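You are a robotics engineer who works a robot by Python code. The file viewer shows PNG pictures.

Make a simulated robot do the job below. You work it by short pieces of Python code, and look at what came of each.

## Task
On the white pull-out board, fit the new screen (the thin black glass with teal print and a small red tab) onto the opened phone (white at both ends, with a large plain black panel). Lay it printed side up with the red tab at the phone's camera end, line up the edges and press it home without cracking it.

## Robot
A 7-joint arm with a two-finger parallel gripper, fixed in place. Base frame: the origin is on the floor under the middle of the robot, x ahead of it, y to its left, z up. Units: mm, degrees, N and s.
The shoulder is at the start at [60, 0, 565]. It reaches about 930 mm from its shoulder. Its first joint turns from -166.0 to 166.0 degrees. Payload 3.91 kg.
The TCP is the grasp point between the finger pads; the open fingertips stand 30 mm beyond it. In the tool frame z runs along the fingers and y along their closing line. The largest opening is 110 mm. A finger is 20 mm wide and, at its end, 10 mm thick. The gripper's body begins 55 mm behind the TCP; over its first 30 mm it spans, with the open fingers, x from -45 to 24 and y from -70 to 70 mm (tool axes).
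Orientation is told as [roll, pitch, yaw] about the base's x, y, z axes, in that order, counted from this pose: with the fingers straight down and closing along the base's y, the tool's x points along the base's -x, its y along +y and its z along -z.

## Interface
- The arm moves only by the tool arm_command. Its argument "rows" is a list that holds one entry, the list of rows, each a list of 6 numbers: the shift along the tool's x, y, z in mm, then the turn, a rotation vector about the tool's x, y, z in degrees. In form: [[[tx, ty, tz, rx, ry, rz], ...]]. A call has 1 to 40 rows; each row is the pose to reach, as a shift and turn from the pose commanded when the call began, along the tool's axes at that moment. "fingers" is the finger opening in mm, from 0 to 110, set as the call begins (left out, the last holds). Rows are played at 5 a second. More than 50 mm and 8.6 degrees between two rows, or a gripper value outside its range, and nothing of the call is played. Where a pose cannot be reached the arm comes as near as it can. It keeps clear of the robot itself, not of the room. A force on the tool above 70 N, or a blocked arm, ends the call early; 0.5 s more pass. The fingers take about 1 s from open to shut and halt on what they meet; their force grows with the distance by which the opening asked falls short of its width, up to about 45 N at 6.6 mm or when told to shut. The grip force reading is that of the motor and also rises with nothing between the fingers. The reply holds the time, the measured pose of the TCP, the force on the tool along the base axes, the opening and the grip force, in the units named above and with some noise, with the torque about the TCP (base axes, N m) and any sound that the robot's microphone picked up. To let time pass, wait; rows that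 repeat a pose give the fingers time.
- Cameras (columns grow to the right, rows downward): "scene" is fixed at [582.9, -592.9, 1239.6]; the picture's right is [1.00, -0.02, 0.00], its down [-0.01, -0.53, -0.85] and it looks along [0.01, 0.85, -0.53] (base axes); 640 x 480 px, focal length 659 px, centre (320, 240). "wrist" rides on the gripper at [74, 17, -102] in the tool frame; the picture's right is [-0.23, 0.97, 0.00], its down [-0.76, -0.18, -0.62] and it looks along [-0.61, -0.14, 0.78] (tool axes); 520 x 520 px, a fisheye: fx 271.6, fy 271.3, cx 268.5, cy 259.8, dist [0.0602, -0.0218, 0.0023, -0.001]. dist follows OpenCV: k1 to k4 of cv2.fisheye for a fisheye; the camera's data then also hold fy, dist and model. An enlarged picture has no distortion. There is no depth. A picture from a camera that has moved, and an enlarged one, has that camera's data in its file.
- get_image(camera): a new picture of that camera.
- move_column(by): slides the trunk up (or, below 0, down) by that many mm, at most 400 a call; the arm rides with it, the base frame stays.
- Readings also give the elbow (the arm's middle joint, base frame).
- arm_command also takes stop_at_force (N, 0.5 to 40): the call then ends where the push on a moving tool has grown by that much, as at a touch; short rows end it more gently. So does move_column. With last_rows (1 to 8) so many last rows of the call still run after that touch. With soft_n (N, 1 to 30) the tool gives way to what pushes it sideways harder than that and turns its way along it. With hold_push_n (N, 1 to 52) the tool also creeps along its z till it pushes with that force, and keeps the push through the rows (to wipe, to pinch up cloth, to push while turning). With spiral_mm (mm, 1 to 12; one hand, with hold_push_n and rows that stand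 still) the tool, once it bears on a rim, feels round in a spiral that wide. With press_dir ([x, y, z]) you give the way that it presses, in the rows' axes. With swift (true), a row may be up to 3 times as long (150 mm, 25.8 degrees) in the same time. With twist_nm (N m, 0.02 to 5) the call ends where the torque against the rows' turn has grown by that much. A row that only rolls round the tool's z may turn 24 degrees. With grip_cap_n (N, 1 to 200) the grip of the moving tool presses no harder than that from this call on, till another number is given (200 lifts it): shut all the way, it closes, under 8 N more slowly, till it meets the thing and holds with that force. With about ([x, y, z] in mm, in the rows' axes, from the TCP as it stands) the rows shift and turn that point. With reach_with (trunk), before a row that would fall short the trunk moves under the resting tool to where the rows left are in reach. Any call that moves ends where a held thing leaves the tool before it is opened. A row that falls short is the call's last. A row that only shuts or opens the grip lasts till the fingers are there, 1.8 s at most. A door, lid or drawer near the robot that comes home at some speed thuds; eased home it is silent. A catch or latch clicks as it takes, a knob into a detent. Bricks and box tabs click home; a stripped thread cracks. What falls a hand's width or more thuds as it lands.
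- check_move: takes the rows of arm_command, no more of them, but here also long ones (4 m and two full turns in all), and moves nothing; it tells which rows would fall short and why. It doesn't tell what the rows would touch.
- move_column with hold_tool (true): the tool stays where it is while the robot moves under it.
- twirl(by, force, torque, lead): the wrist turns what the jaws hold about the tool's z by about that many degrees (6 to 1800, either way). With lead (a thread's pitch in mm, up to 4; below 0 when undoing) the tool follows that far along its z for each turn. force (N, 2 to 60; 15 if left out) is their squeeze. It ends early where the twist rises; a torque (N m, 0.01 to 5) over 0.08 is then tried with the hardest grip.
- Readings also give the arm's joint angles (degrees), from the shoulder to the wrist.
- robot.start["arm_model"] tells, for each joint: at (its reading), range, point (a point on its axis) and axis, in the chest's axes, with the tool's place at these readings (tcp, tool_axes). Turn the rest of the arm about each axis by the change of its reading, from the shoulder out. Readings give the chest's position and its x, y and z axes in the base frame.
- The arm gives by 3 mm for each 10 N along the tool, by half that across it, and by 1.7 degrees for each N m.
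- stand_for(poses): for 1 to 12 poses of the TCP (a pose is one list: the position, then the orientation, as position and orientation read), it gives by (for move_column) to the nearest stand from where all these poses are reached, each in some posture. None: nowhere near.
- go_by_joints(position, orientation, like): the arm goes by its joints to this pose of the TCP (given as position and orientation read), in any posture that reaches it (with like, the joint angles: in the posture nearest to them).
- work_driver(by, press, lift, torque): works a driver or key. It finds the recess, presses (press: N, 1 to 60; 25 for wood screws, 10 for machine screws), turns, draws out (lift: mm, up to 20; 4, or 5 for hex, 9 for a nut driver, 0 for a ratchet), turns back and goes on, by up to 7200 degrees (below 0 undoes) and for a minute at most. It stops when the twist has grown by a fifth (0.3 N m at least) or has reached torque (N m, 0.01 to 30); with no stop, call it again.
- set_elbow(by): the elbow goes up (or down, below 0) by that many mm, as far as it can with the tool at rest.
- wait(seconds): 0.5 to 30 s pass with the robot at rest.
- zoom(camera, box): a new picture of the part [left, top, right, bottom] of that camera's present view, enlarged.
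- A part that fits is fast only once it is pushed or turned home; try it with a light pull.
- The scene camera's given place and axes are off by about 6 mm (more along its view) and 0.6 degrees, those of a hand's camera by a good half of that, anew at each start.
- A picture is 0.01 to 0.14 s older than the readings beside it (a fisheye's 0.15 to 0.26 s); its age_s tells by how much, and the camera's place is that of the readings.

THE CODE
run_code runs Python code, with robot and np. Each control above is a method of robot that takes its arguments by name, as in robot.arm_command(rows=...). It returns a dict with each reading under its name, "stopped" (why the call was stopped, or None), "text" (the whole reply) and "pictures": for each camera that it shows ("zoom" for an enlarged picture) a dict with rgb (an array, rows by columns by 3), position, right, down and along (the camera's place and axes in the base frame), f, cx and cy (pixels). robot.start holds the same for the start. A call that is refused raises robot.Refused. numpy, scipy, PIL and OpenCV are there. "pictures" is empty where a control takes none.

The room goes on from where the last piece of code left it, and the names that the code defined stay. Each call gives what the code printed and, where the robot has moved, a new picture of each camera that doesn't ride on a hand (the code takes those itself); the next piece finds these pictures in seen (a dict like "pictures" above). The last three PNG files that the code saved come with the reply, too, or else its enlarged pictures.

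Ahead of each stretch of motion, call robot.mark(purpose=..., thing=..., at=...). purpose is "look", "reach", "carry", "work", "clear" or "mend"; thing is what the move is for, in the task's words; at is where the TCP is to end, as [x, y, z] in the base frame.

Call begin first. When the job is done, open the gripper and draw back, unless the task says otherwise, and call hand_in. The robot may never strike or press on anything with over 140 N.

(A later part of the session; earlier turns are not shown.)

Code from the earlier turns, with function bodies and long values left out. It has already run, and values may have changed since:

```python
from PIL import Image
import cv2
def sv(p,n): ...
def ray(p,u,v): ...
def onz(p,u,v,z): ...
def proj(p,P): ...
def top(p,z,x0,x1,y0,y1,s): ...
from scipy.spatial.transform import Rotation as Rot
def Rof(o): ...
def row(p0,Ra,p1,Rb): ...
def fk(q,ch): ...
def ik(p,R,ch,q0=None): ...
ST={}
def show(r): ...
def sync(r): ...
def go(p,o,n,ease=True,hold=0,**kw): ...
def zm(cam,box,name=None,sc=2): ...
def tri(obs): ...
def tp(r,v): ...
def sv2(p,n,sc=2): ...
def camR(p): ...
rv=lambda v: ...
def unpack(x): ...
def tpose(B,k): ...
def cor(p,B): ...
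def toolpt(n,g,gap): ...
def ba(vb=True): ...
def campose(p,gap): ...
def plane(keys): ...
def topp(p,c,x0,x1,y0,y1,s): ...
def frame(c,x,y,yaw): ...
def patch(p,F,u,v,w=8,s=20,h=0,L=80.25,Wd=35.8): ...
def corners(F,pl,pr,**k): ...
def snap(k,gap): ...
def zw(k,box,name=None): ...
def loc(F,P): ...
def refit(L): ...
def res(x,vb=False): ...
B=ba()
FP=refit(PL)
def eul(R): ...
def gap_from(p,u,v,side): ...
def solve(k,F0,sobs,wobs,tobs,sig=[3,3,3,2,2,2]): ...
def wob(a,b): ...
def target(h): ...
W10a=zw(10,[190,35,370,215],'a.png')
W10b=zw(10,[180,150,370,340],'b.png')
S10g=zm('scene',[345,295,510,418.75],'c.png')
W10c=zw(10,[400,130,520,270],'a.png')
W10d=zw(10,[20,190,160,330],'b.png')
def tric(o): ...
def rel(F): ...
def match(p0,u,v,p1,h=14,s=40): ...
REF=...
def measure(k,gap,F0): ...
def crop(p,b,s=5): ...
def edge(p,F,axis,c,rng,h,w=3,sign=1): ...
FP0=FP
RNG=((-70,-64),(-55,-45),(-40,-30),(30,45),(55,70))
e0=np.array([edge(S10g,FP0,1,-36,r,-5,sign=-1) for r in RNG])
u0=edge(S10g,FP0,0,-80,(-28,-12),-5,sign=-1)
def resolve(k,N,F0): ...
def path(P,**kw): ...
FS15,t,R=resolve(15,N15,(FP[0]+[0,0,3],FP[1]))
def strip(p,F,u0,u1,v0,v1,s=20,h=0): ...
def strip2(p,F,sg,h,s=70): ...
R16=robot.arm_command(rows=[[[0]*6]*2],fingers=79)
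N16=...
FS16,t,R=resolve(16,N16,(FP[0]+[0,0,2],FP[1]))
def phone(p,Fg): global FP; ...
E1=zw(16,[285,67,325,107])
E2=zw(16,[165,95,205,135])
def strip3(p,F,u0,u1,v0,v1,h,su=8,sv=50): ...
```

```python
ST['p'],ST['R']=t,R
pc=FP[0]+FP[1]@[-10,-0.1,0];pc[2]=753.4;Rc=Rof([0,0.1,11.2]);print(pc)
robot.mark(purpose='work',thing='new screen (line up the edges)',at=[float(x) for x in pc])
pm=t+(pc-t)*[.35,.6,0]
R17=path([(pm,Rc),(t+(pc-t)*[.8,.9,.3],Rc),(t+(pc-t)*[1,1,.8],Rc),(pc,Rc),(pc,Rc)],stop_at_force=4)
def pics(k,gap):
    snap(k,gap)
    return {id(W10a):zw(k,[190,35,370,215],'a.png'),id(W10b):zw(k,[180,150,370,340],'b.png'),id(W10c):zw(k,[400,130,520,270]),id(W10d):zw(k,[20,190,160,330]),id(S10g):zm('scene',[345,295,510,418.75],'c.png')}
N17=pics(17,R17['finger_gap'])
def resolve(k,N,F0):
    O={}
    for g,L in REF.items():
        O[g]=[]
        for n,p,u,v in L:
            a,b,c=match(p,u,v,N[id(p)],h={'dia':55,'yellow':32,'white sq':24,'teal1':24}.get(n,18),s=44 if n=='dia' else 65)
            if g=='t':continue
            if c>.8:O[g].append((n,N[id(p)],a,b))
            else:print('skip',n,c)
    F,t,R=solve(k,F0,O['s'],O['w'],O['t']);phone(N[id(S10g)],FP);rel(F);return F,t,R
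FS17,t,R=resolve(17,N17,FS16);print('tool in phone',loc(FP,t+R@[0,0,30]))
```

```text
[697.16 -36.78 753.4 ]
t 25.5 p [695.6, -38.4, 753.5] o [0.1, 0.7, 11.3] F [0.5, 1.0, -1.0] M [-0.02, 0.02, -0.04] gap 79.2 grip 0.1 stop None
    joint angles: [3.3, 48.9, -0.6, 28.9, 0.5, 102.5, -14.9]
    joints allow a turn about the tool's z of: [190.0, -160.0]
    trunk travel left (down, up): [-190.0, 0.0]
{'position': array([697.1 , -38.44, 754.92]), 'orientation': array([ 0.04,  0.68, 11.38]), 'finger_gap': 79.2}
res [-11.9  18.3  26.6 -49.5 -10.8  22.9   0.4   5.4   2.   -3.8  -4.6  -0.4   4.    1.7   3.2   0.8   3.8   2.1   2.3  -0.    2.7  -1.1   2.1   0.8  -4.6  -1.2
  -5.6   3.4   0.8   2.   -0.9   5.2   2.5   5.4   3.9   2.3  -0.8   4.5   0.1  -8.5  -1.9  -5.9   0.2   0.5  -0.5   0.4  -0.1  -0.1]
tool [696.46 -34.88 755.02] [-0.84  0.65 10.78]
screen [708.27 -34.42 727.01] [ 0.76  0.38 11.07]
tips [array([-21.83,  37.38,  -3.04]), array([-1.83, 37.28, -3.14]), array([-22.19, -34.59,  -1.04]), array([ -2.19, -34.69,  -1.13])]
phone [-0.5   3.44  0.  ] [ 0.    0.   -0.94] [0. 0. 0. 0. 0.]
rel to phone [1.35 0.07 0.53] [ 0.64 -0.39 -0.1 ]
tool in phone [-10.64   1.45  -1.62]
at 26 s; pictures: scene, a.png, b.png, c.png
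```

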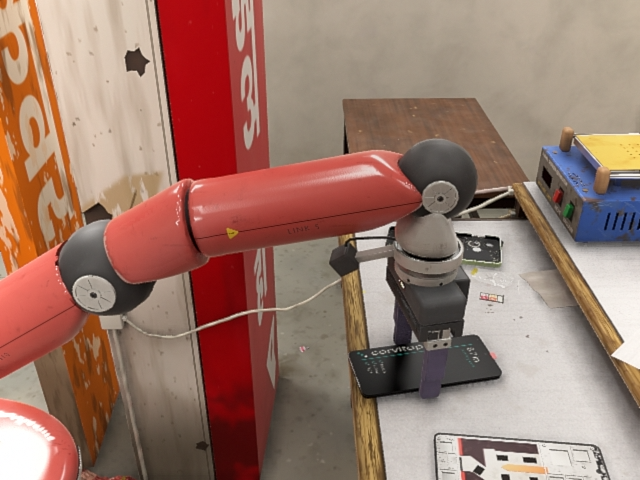

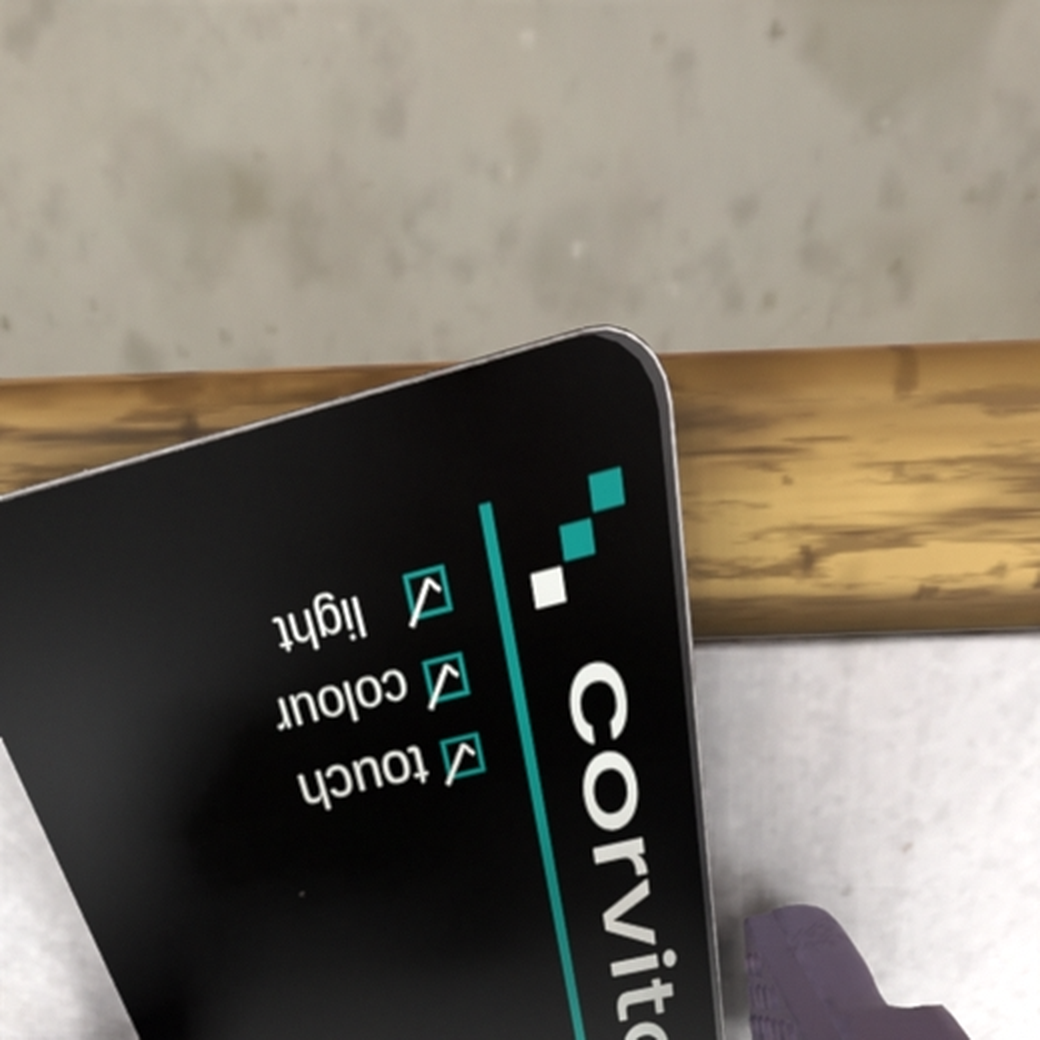

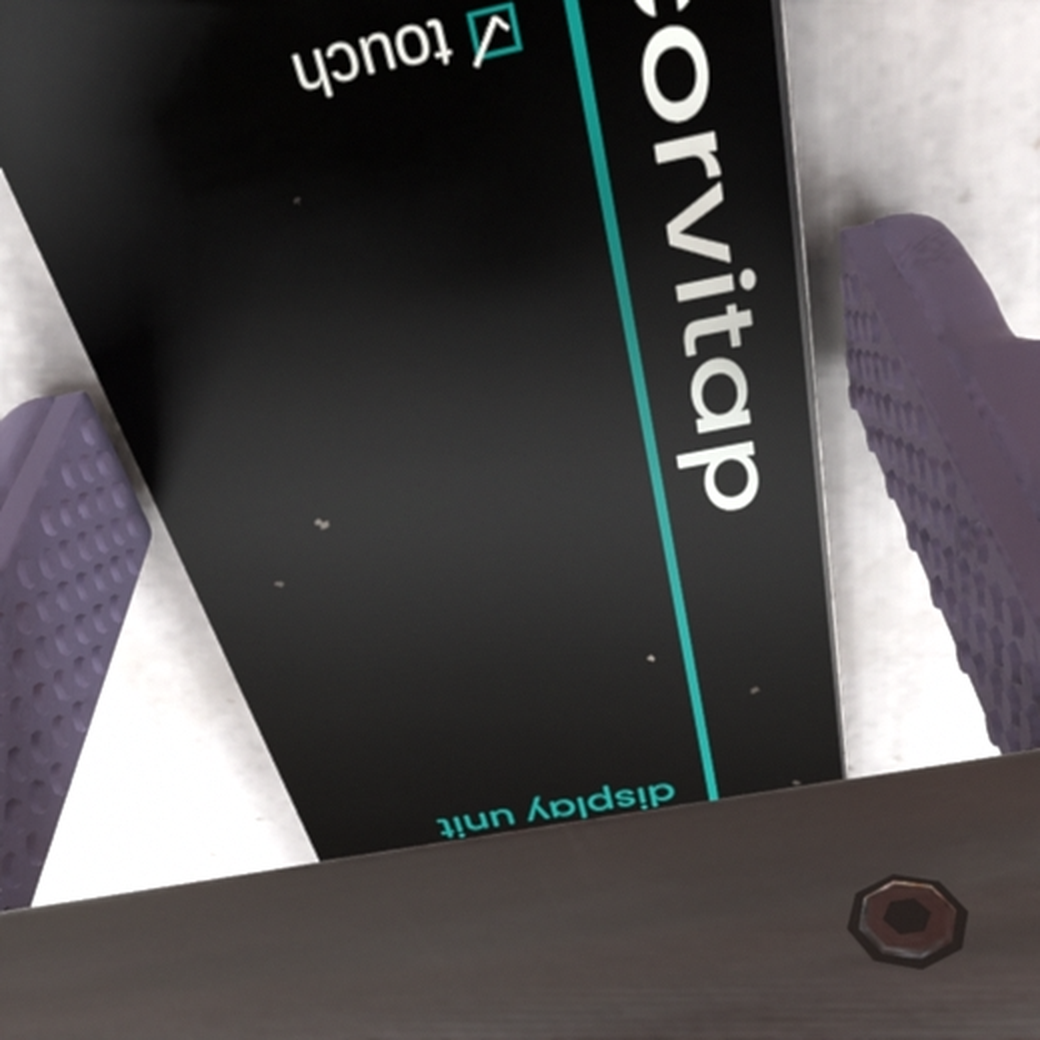

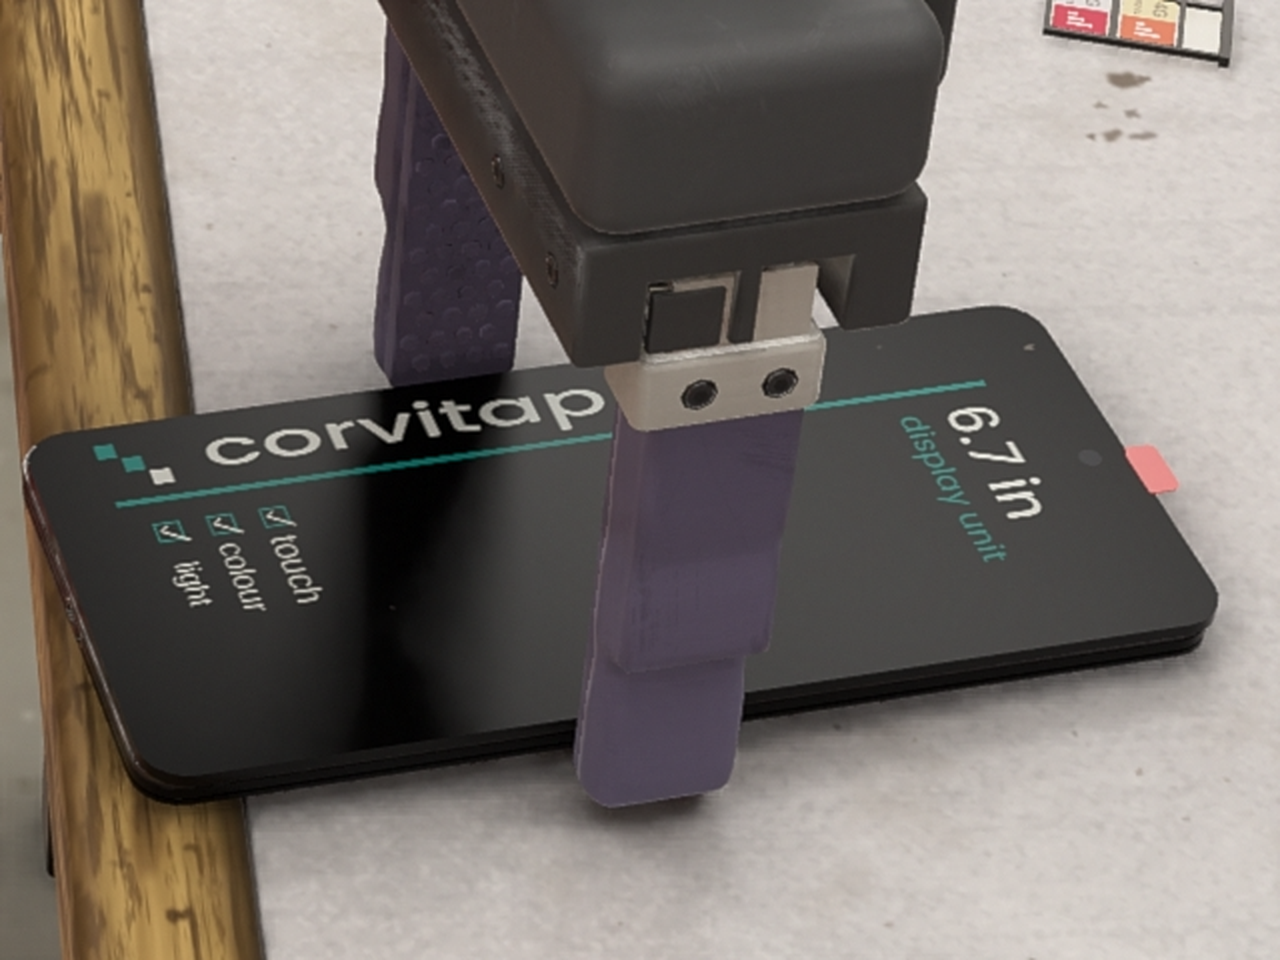

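```python
REF['s']=[o for o in REF['s'] if not(o[0]=='teal1')]
FS17,t,R=resolve(17,N17,FS16);d=loc(FP,t+R@[0,0,30]);print('tool in phone',d)
assert d[2]<-2 and abs(d[1])<1.5
R18=robot.arm_command(rows=[[[0]*6]*3],fingers=70);show(R18)
N18=pics(18,R18['finger_gap']);FS18,t,R=resolve(18,N18,FS16);print('tool in phone',loc(FP,t+R@[0,0,30]))
```

```text
res [ 0.  -0.6 -0.1 -0.1  0.  -0.2 -0.1 -0.1  0.2  0.3  0.6 -0.1  0.5 -0.1 -0.2  0.4 -0.4 -0.   0.7 -0.1 -0.4  0.3 -0.4 -0.1  0.8 -0.5 -0.7  1.  -0.2  0.9  1.
 -0.3  0.6  1.4 -0.7  0.2 -0.7 -0.1  0.  -0.1  0.   0.1  0.1  0.1]
tool [697.57 -37.29 754.34] [ 0.04  0.61 11.37]
screen [707.76 -35.99 728.75] [ 0.11  0.8  11.35]
tips [array([-20.51,  36.73,  -4.64]), array([-0.51, 36.74, -4.57]), array([-20.49, -35.27,  -4.55]), array([ -0.49, -35.26,  -4.48])]
phone [-0.5   3.44  0.  ] [ 0.    0.   -0.94] [0. 0. 0. 0. 0.]
rel to phone [ 0.52 -1.37  2.26] [-0.01  0.03  0.18]
tool in phone [-9.98 -0.67 -2.29]
t 26.5 p [697.8, -37.9, 754.0] o [0.5, 0.5, 11.4] F [-0.3, -0.9, -0.5] M [0.01, -0.04, 0.0] gap 71.7 grip 13.5 stop None
    mean force: [0.19, -0.09, 0.11]
    joint angles: [3.5, 48.7, -0.4, 29.5, 0.8, 102.2, -14.9]
    joints allow a turn about the tool's z of: [190.0, -160.0]
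    trunk travel left (down, up): [-190.0, 0.0]
{'position': array([698.02, -37.93, 754.97]), 'orientation': array([ 0.43,  0.47, 11.34]), 'finger_gap': 71.7}
res [ 0.3  0.2  0.2  0.5  0.2 -0.1 -0.3  0.1 -0.4  0.7 -0.   0.3 -0.3  0.1 -0.8  0.5 -1.  -0.5  0.2  0.2 -0.2 -0.2 -0.1 -0.6  0.7 -0.9 -0.4  0.1 -0.7  0.1  0.6
 -1.2 -0.9  0.5 -1.8 -0.1  0.4  0.3  0.1  0.2  0.   0.1  0.1  0.1]
tool [697.3  -37.53 753.53] [ 0.43  0.51 11.37]
screen [707.95 -35.19 728.74] [ 0.04  0.8  11.39]
tips [array([-21.08,  36.03,  -5.17]), array([-1.08, 36.02, -5.07]), array([-21.11, -35.97,  -5.66]), array([ -1.11, -35.98,  -5.56])]
phone [-0.01  2.97  0.  ] [ 0.    0.   -0.84] [0. 0. 0. 0. 0.]
rel to phone [ 0.36 -0.16  2.25] [-0.08  0.03  0.12]
tool in phone [-10.73  -0.17  -3.11]
at 27 s; pictures: scene, a.png, b.png, c.png
```

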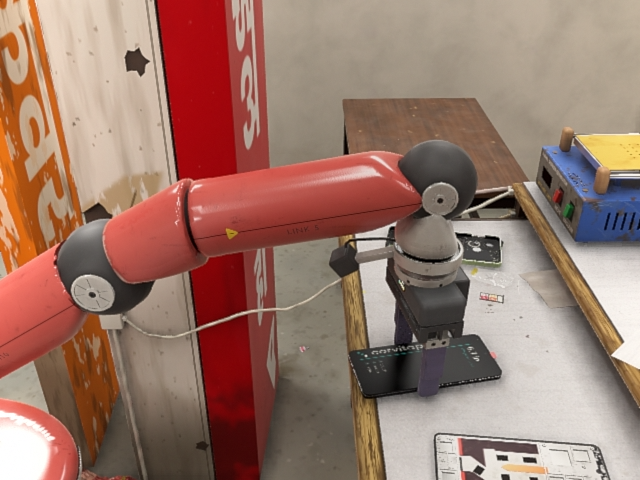

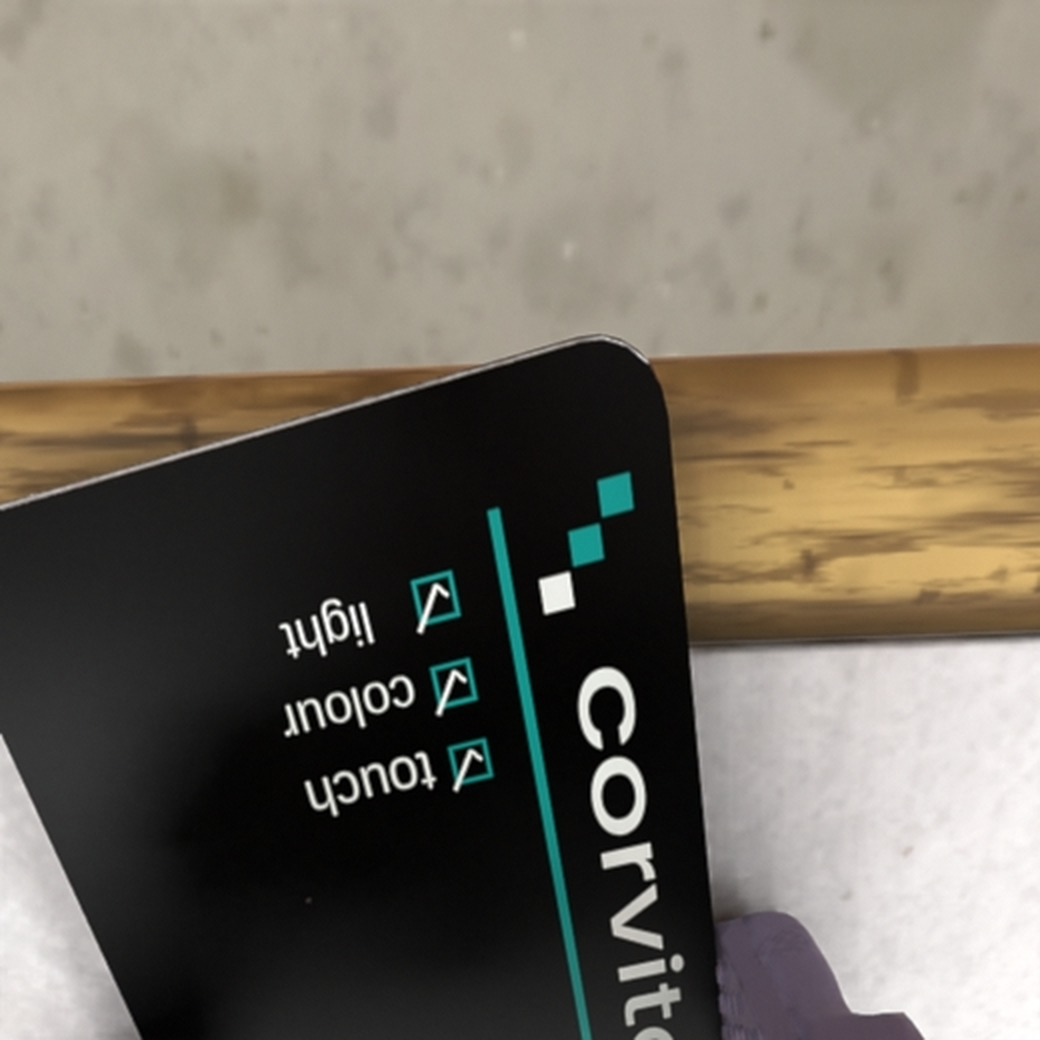

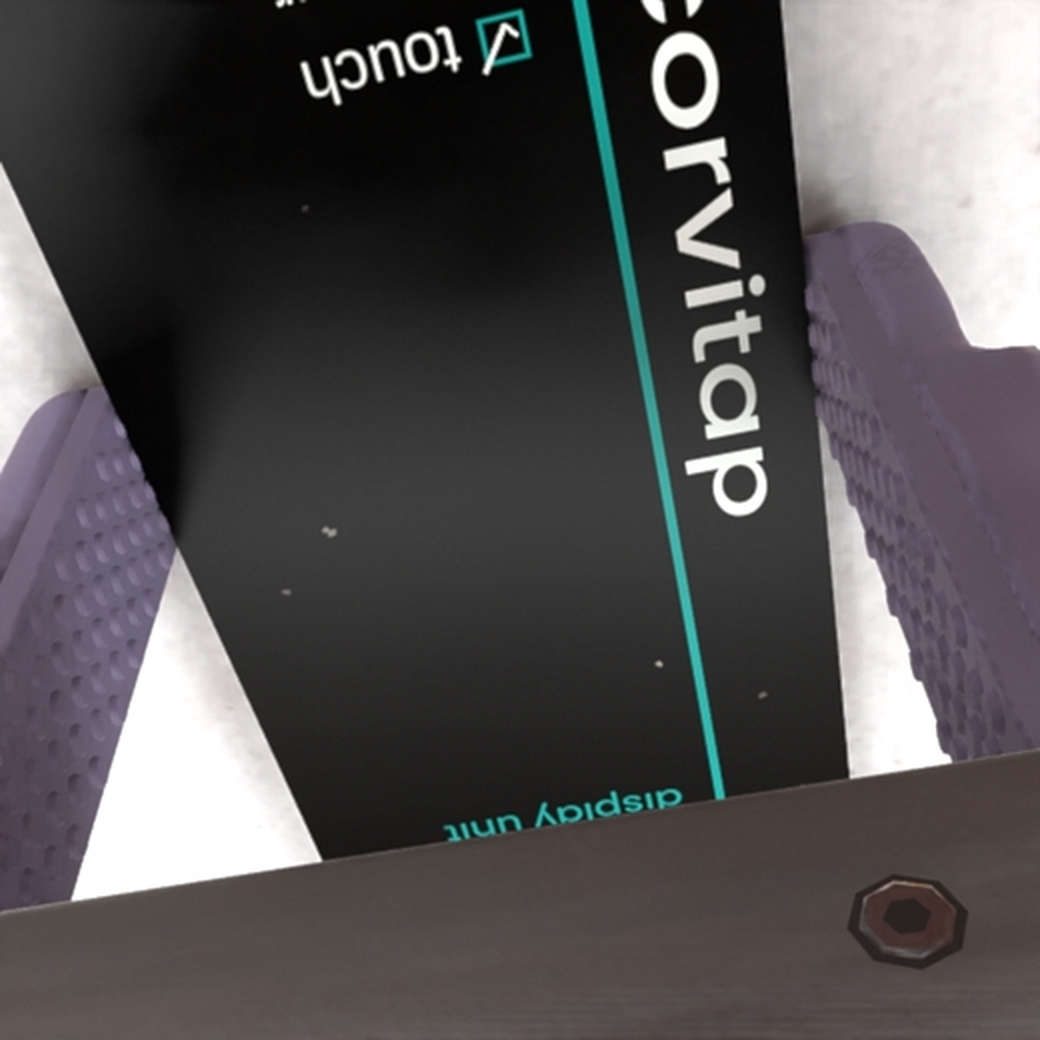

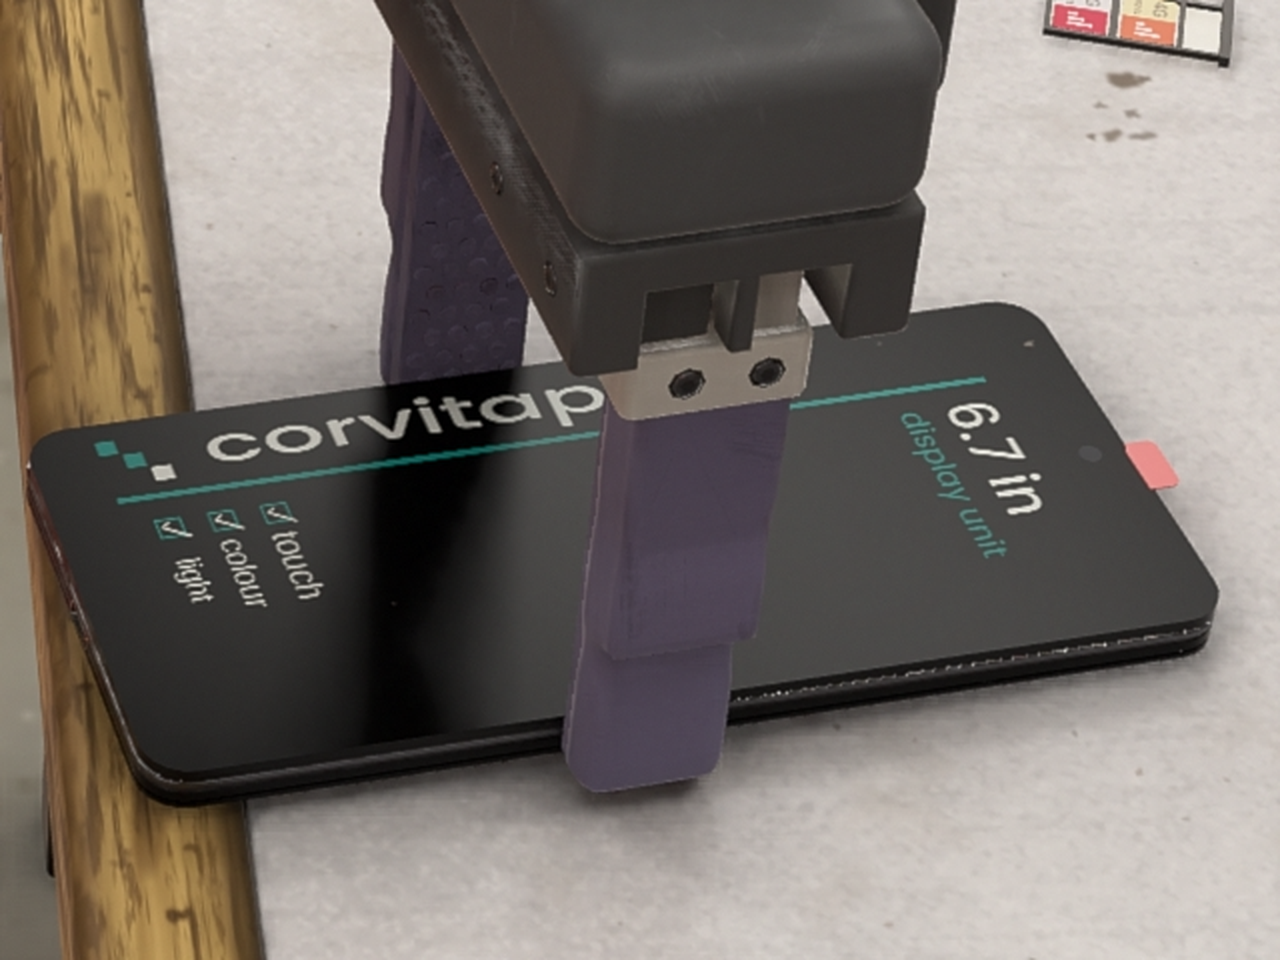

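```python
ST['p'],ST['R']=t,R
Rc=Rof([0.1,0.3,11.3])
ph=FS18[0]+FS18[1]@[-7,0,0];ph[2]+=30
print(ph,robot.check_move(rows=[[row(t,R,t+[0,0,12],Rc),row(t,R,ph+[0,0,3],Rc),row(t,R,ph-[0,0,8],Rc)]])['text'])
robot.mark(purpose='clear',thing='new screen',at=[float(x) for x in t+[0,0,12]])
r=path([(t,R),(t,R),(t+[0,0,3],R),(t+[0,0,9],Rc),(t+[0,0,12],Rc)],fingers=79)
robot.mark(purpose='reach',thing='new screen (to press it home)',at=[float(x) for x in ph])
R19=go(ph+[0,0,3],Rc,4,fingers=36)
N19=pics(19,R19['finger_gap'])
```

```text
[701.09 -36.57 758.84] every row is in reach
t 28.3 p [697.4, -37.1, 766.1] o [0.3, 0.1, 11.3] F [-0.3, 0.0, 0.1] M [-0.01, -0.02, 0.0] gap 78.9 grip 0.0 stop None
    joint angles: [3.5, 50.6, -0.5, 23.7, 0.7, 105.7, -14.9]
    joints allow a turn about the tool's z of: [190.0, -160.0]
    trunk travel left (down, up): [-190.0, 0.0]
t 30.6 p [698.9, -36.8, 762.2] o [0.0, 0.4, 11.4] F [0.4, -0.6, 0.9] M [-0.01, -0.01, -0.02] gap 35.5 grip 0.0 stop None
    joint angles: [3.2, 51.3, -0.6, 23.0, 0.4, 105.8, -14.8]
    joints allow a turn about the tool's z of: [190.0, -160.0]
    trunk travel left (down, up): [-190.0, 0.0]
{'position': array([699.74, -37.6 , 761.42]), 'orientation': array([-0.07,  0.39, 11.24]), 'finger_gap': 35.5}
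at 31 s; pictures: scene, a.png, b.png, c.png
```

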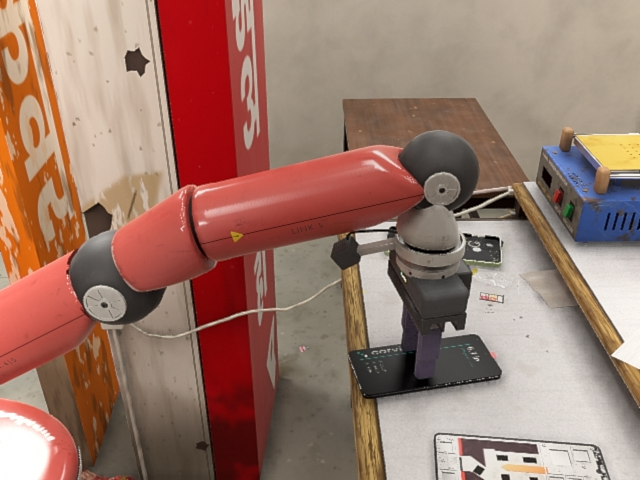

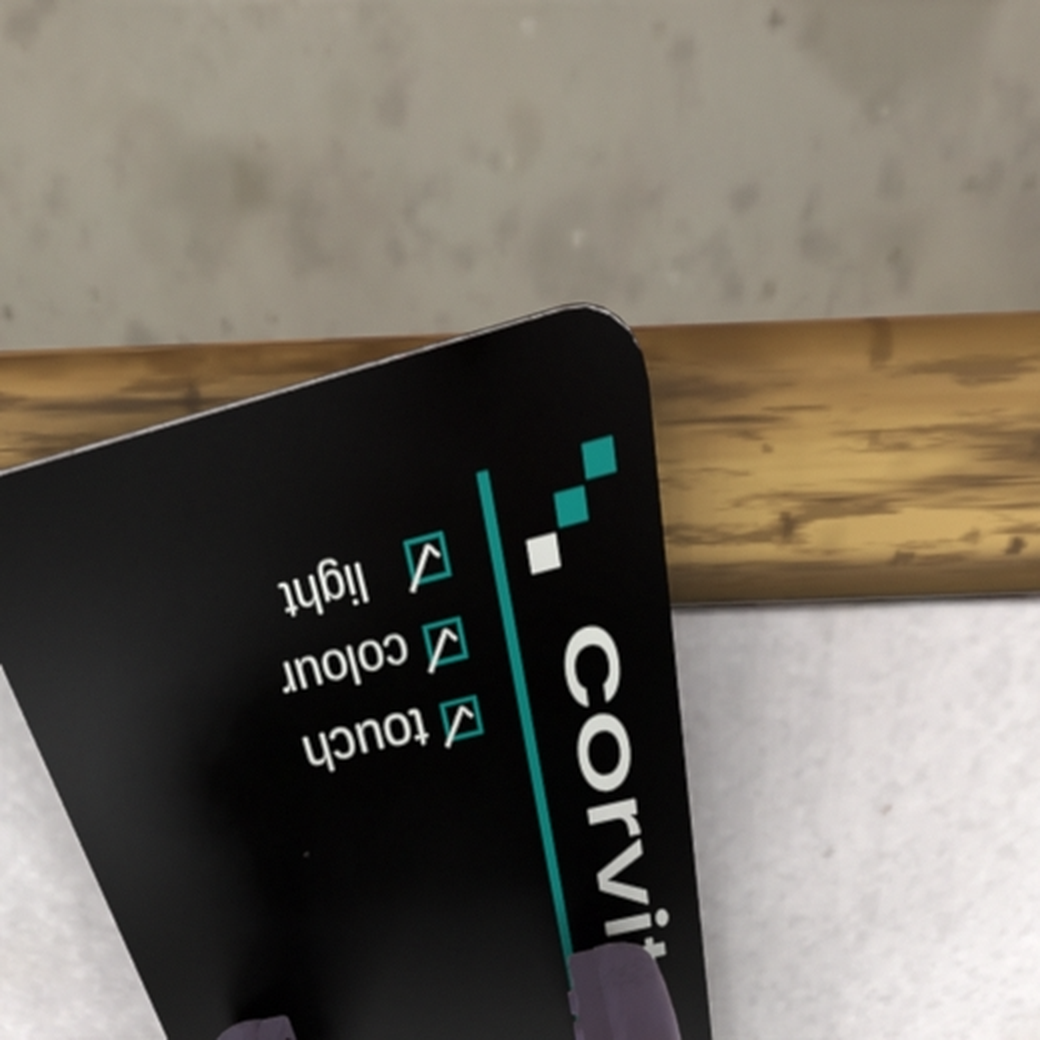

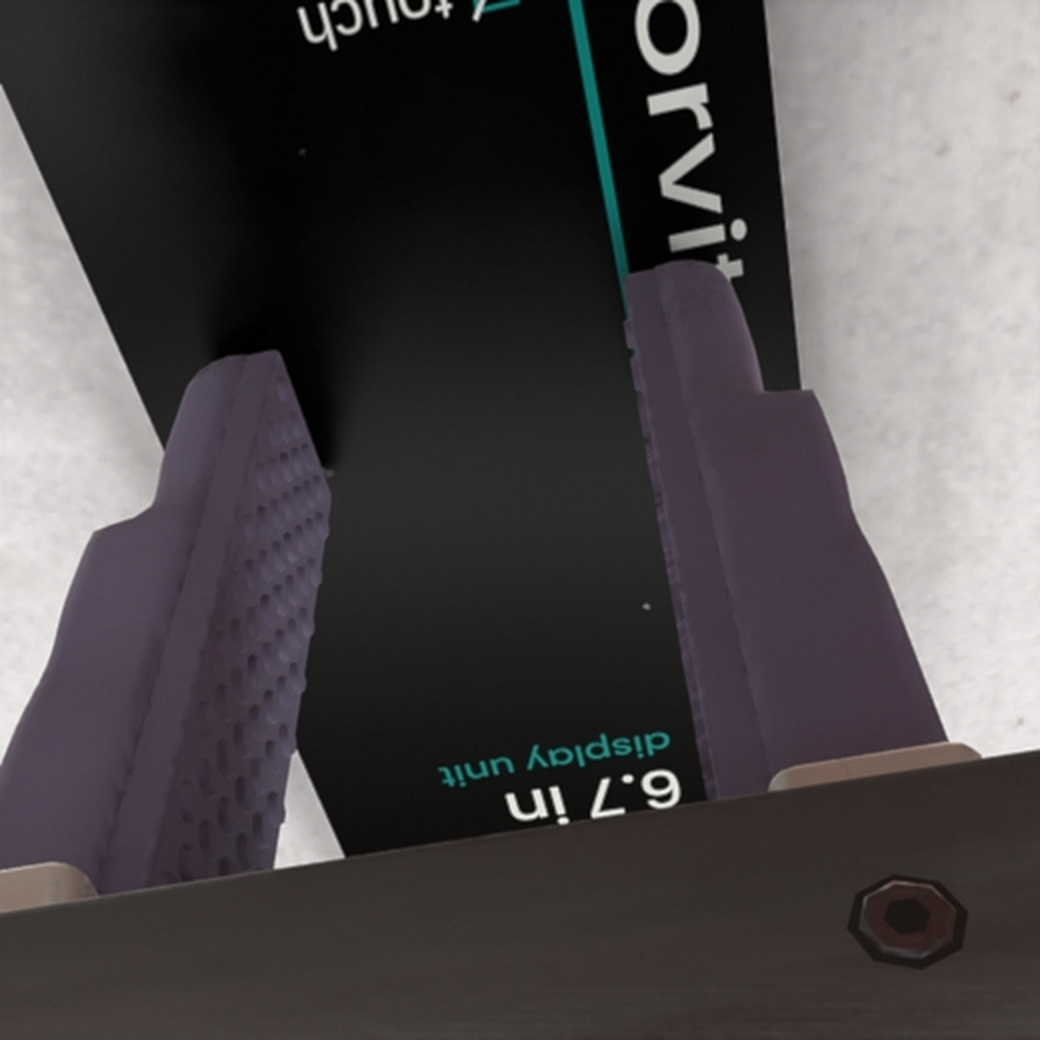

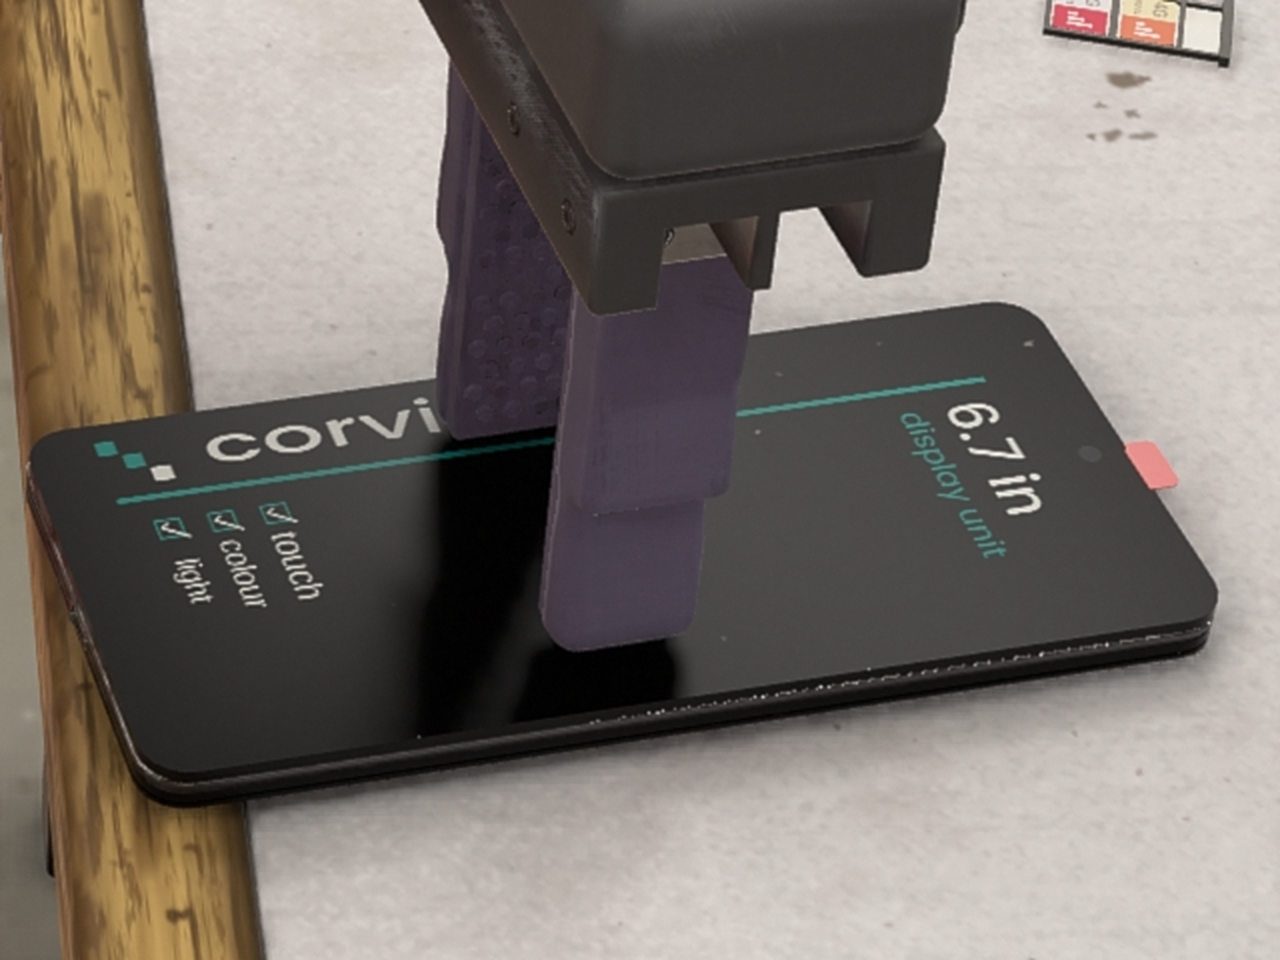

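```python
PRE=[zm('scene',[345,360,405,405]),zm('scene',[450,345,510,390])]
robot.mark(purpose='work',thing='new screen (press it home)',at=[float(x) for x in ph])
R20=path([(ph+[0,0,z],Rc) for z in (1.8,0.7,0,-.7,-1.4,-2.1,-2.8,-3.5,-3.5,-3.5,-3.5)],stop_at_force=18)
N20=pics(20,R20['finger_gap'])
```

```text
t 32.9 p [698.5, -36.6, 760.1] o [-0.1, 0.3, 11.4] F [1.2, -1.8, 7.8] M [0.01, 0.03, 0.0] gap 35.5 grip 0.1 stop None
    mean force: [1.83, -1.25, 7.92]
    joint angles: [3.2, 50.0, -0.6, 26.2, 0.4, 103.8, -14.8]
    joints allow a turn about the tool's z of: [190.0, -160.0]
    trunk travel left (down, up): [-190.0, 0.0]
    heard: snap
{'position': array([698.4 , -37.34, 760.11]), 'orientation': array([-0.13,  0.25, 11.25]), 'finger_gap': 35.5}
at 33 s; pictures: scene, a.png, b.png, c.png
```

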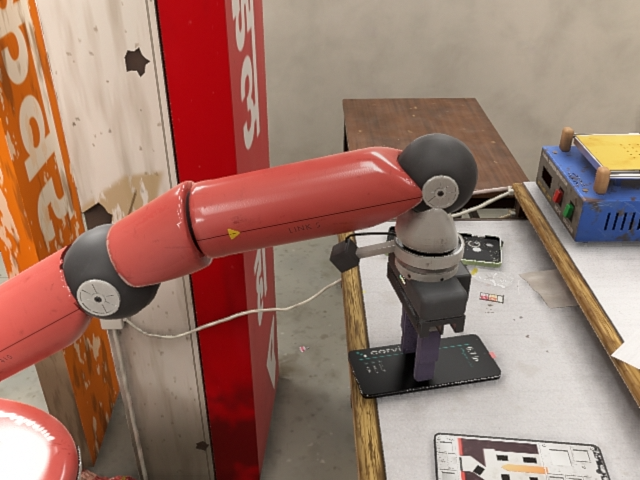

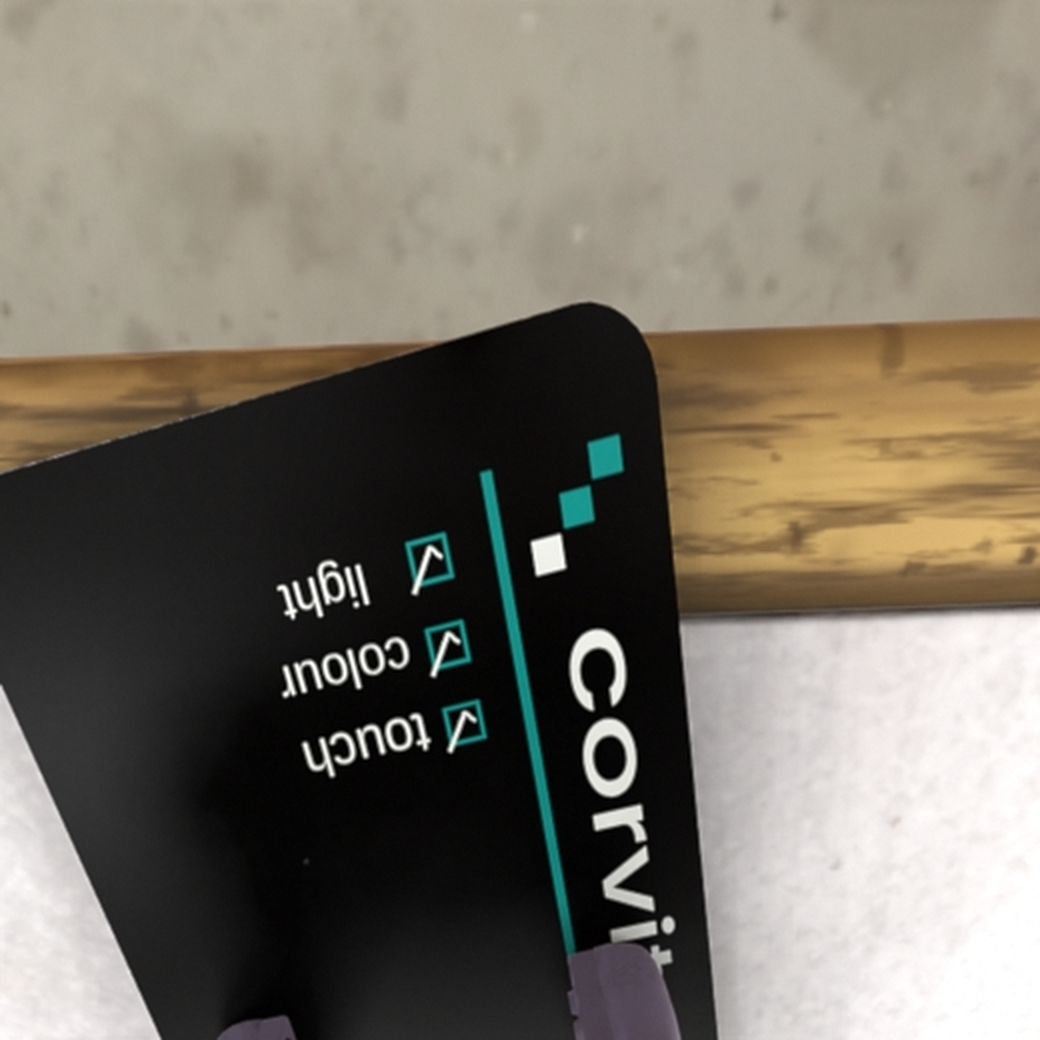

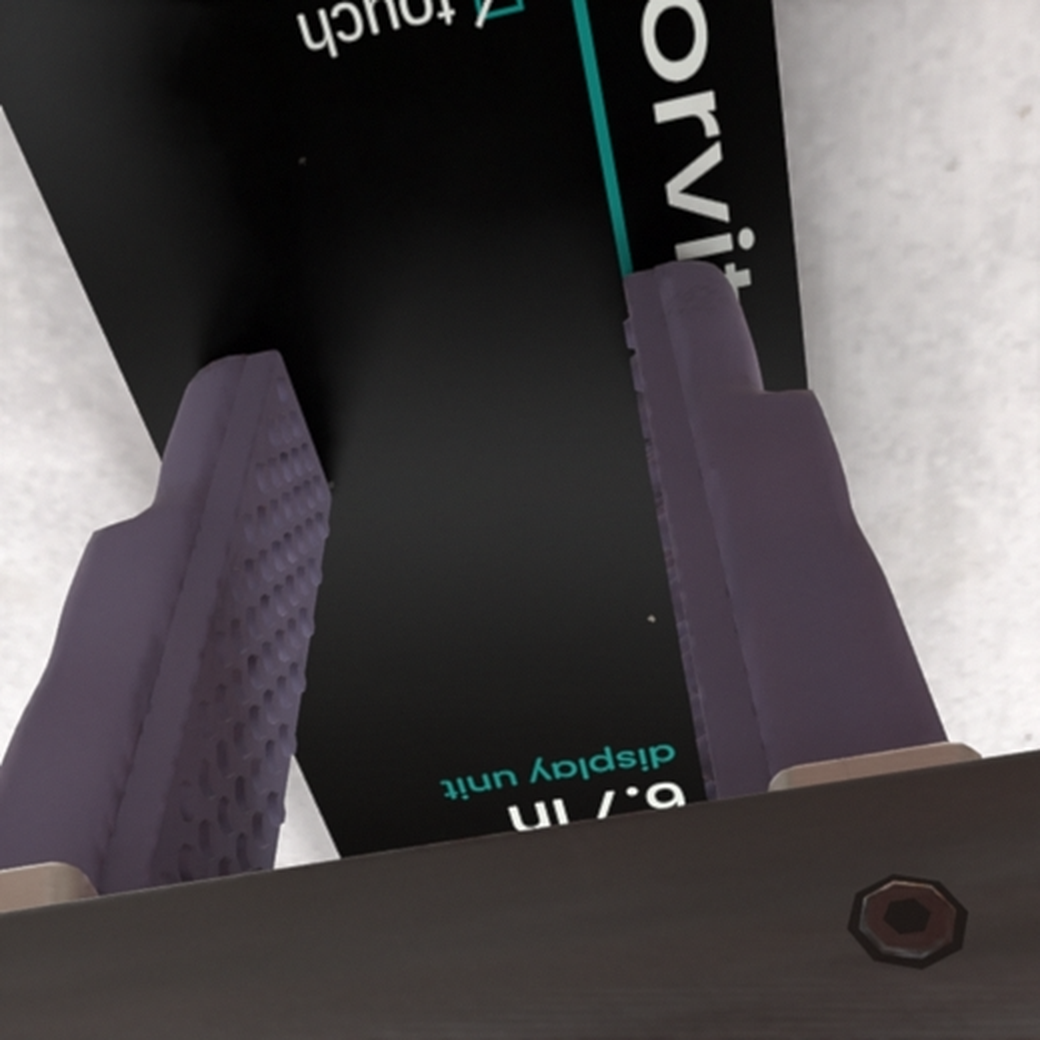

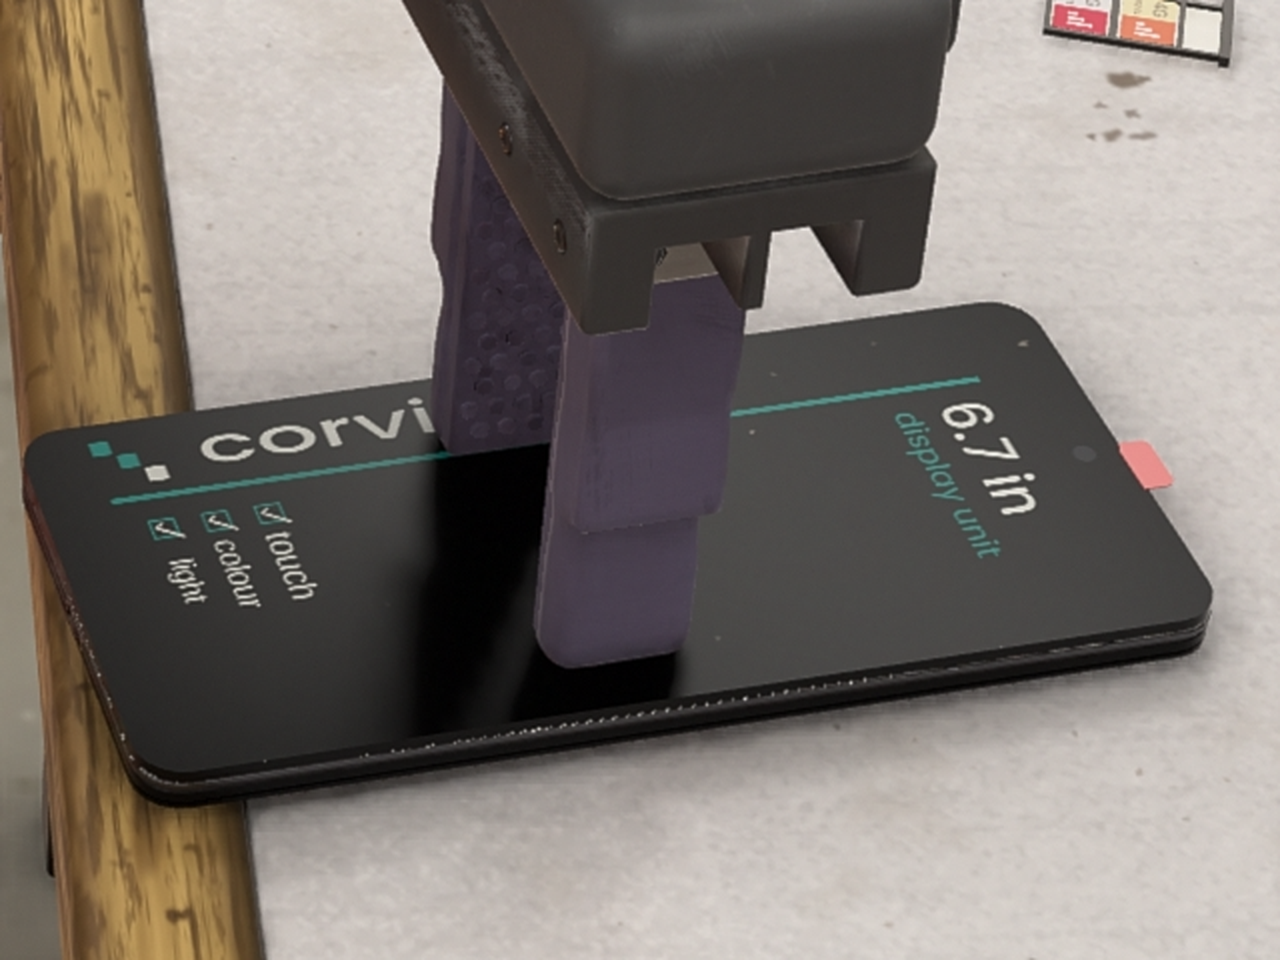

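```python
POST=[zm('scene',[345,360,405,405]),zm('scene',[450,345,510,390])]
g=lambda p:(255*(p['rgb']/255.)**.65).astype(np.uint8)
Image.fromarray(np.vstack([np.hstack([g(p) for p in PRE]),np.hstack([g(p) for p in POST])])).save('a.png')
def remap_ref(N,obs): return [(n,N[id(p)],u,v) for n,p,u,v in obs]
sv2(N20[id(W10c)],'b.png');sv2(N20[id(W10d)],'c.png')
```

```text
at 33 s; pictures: a.png, b.png, c.png
```

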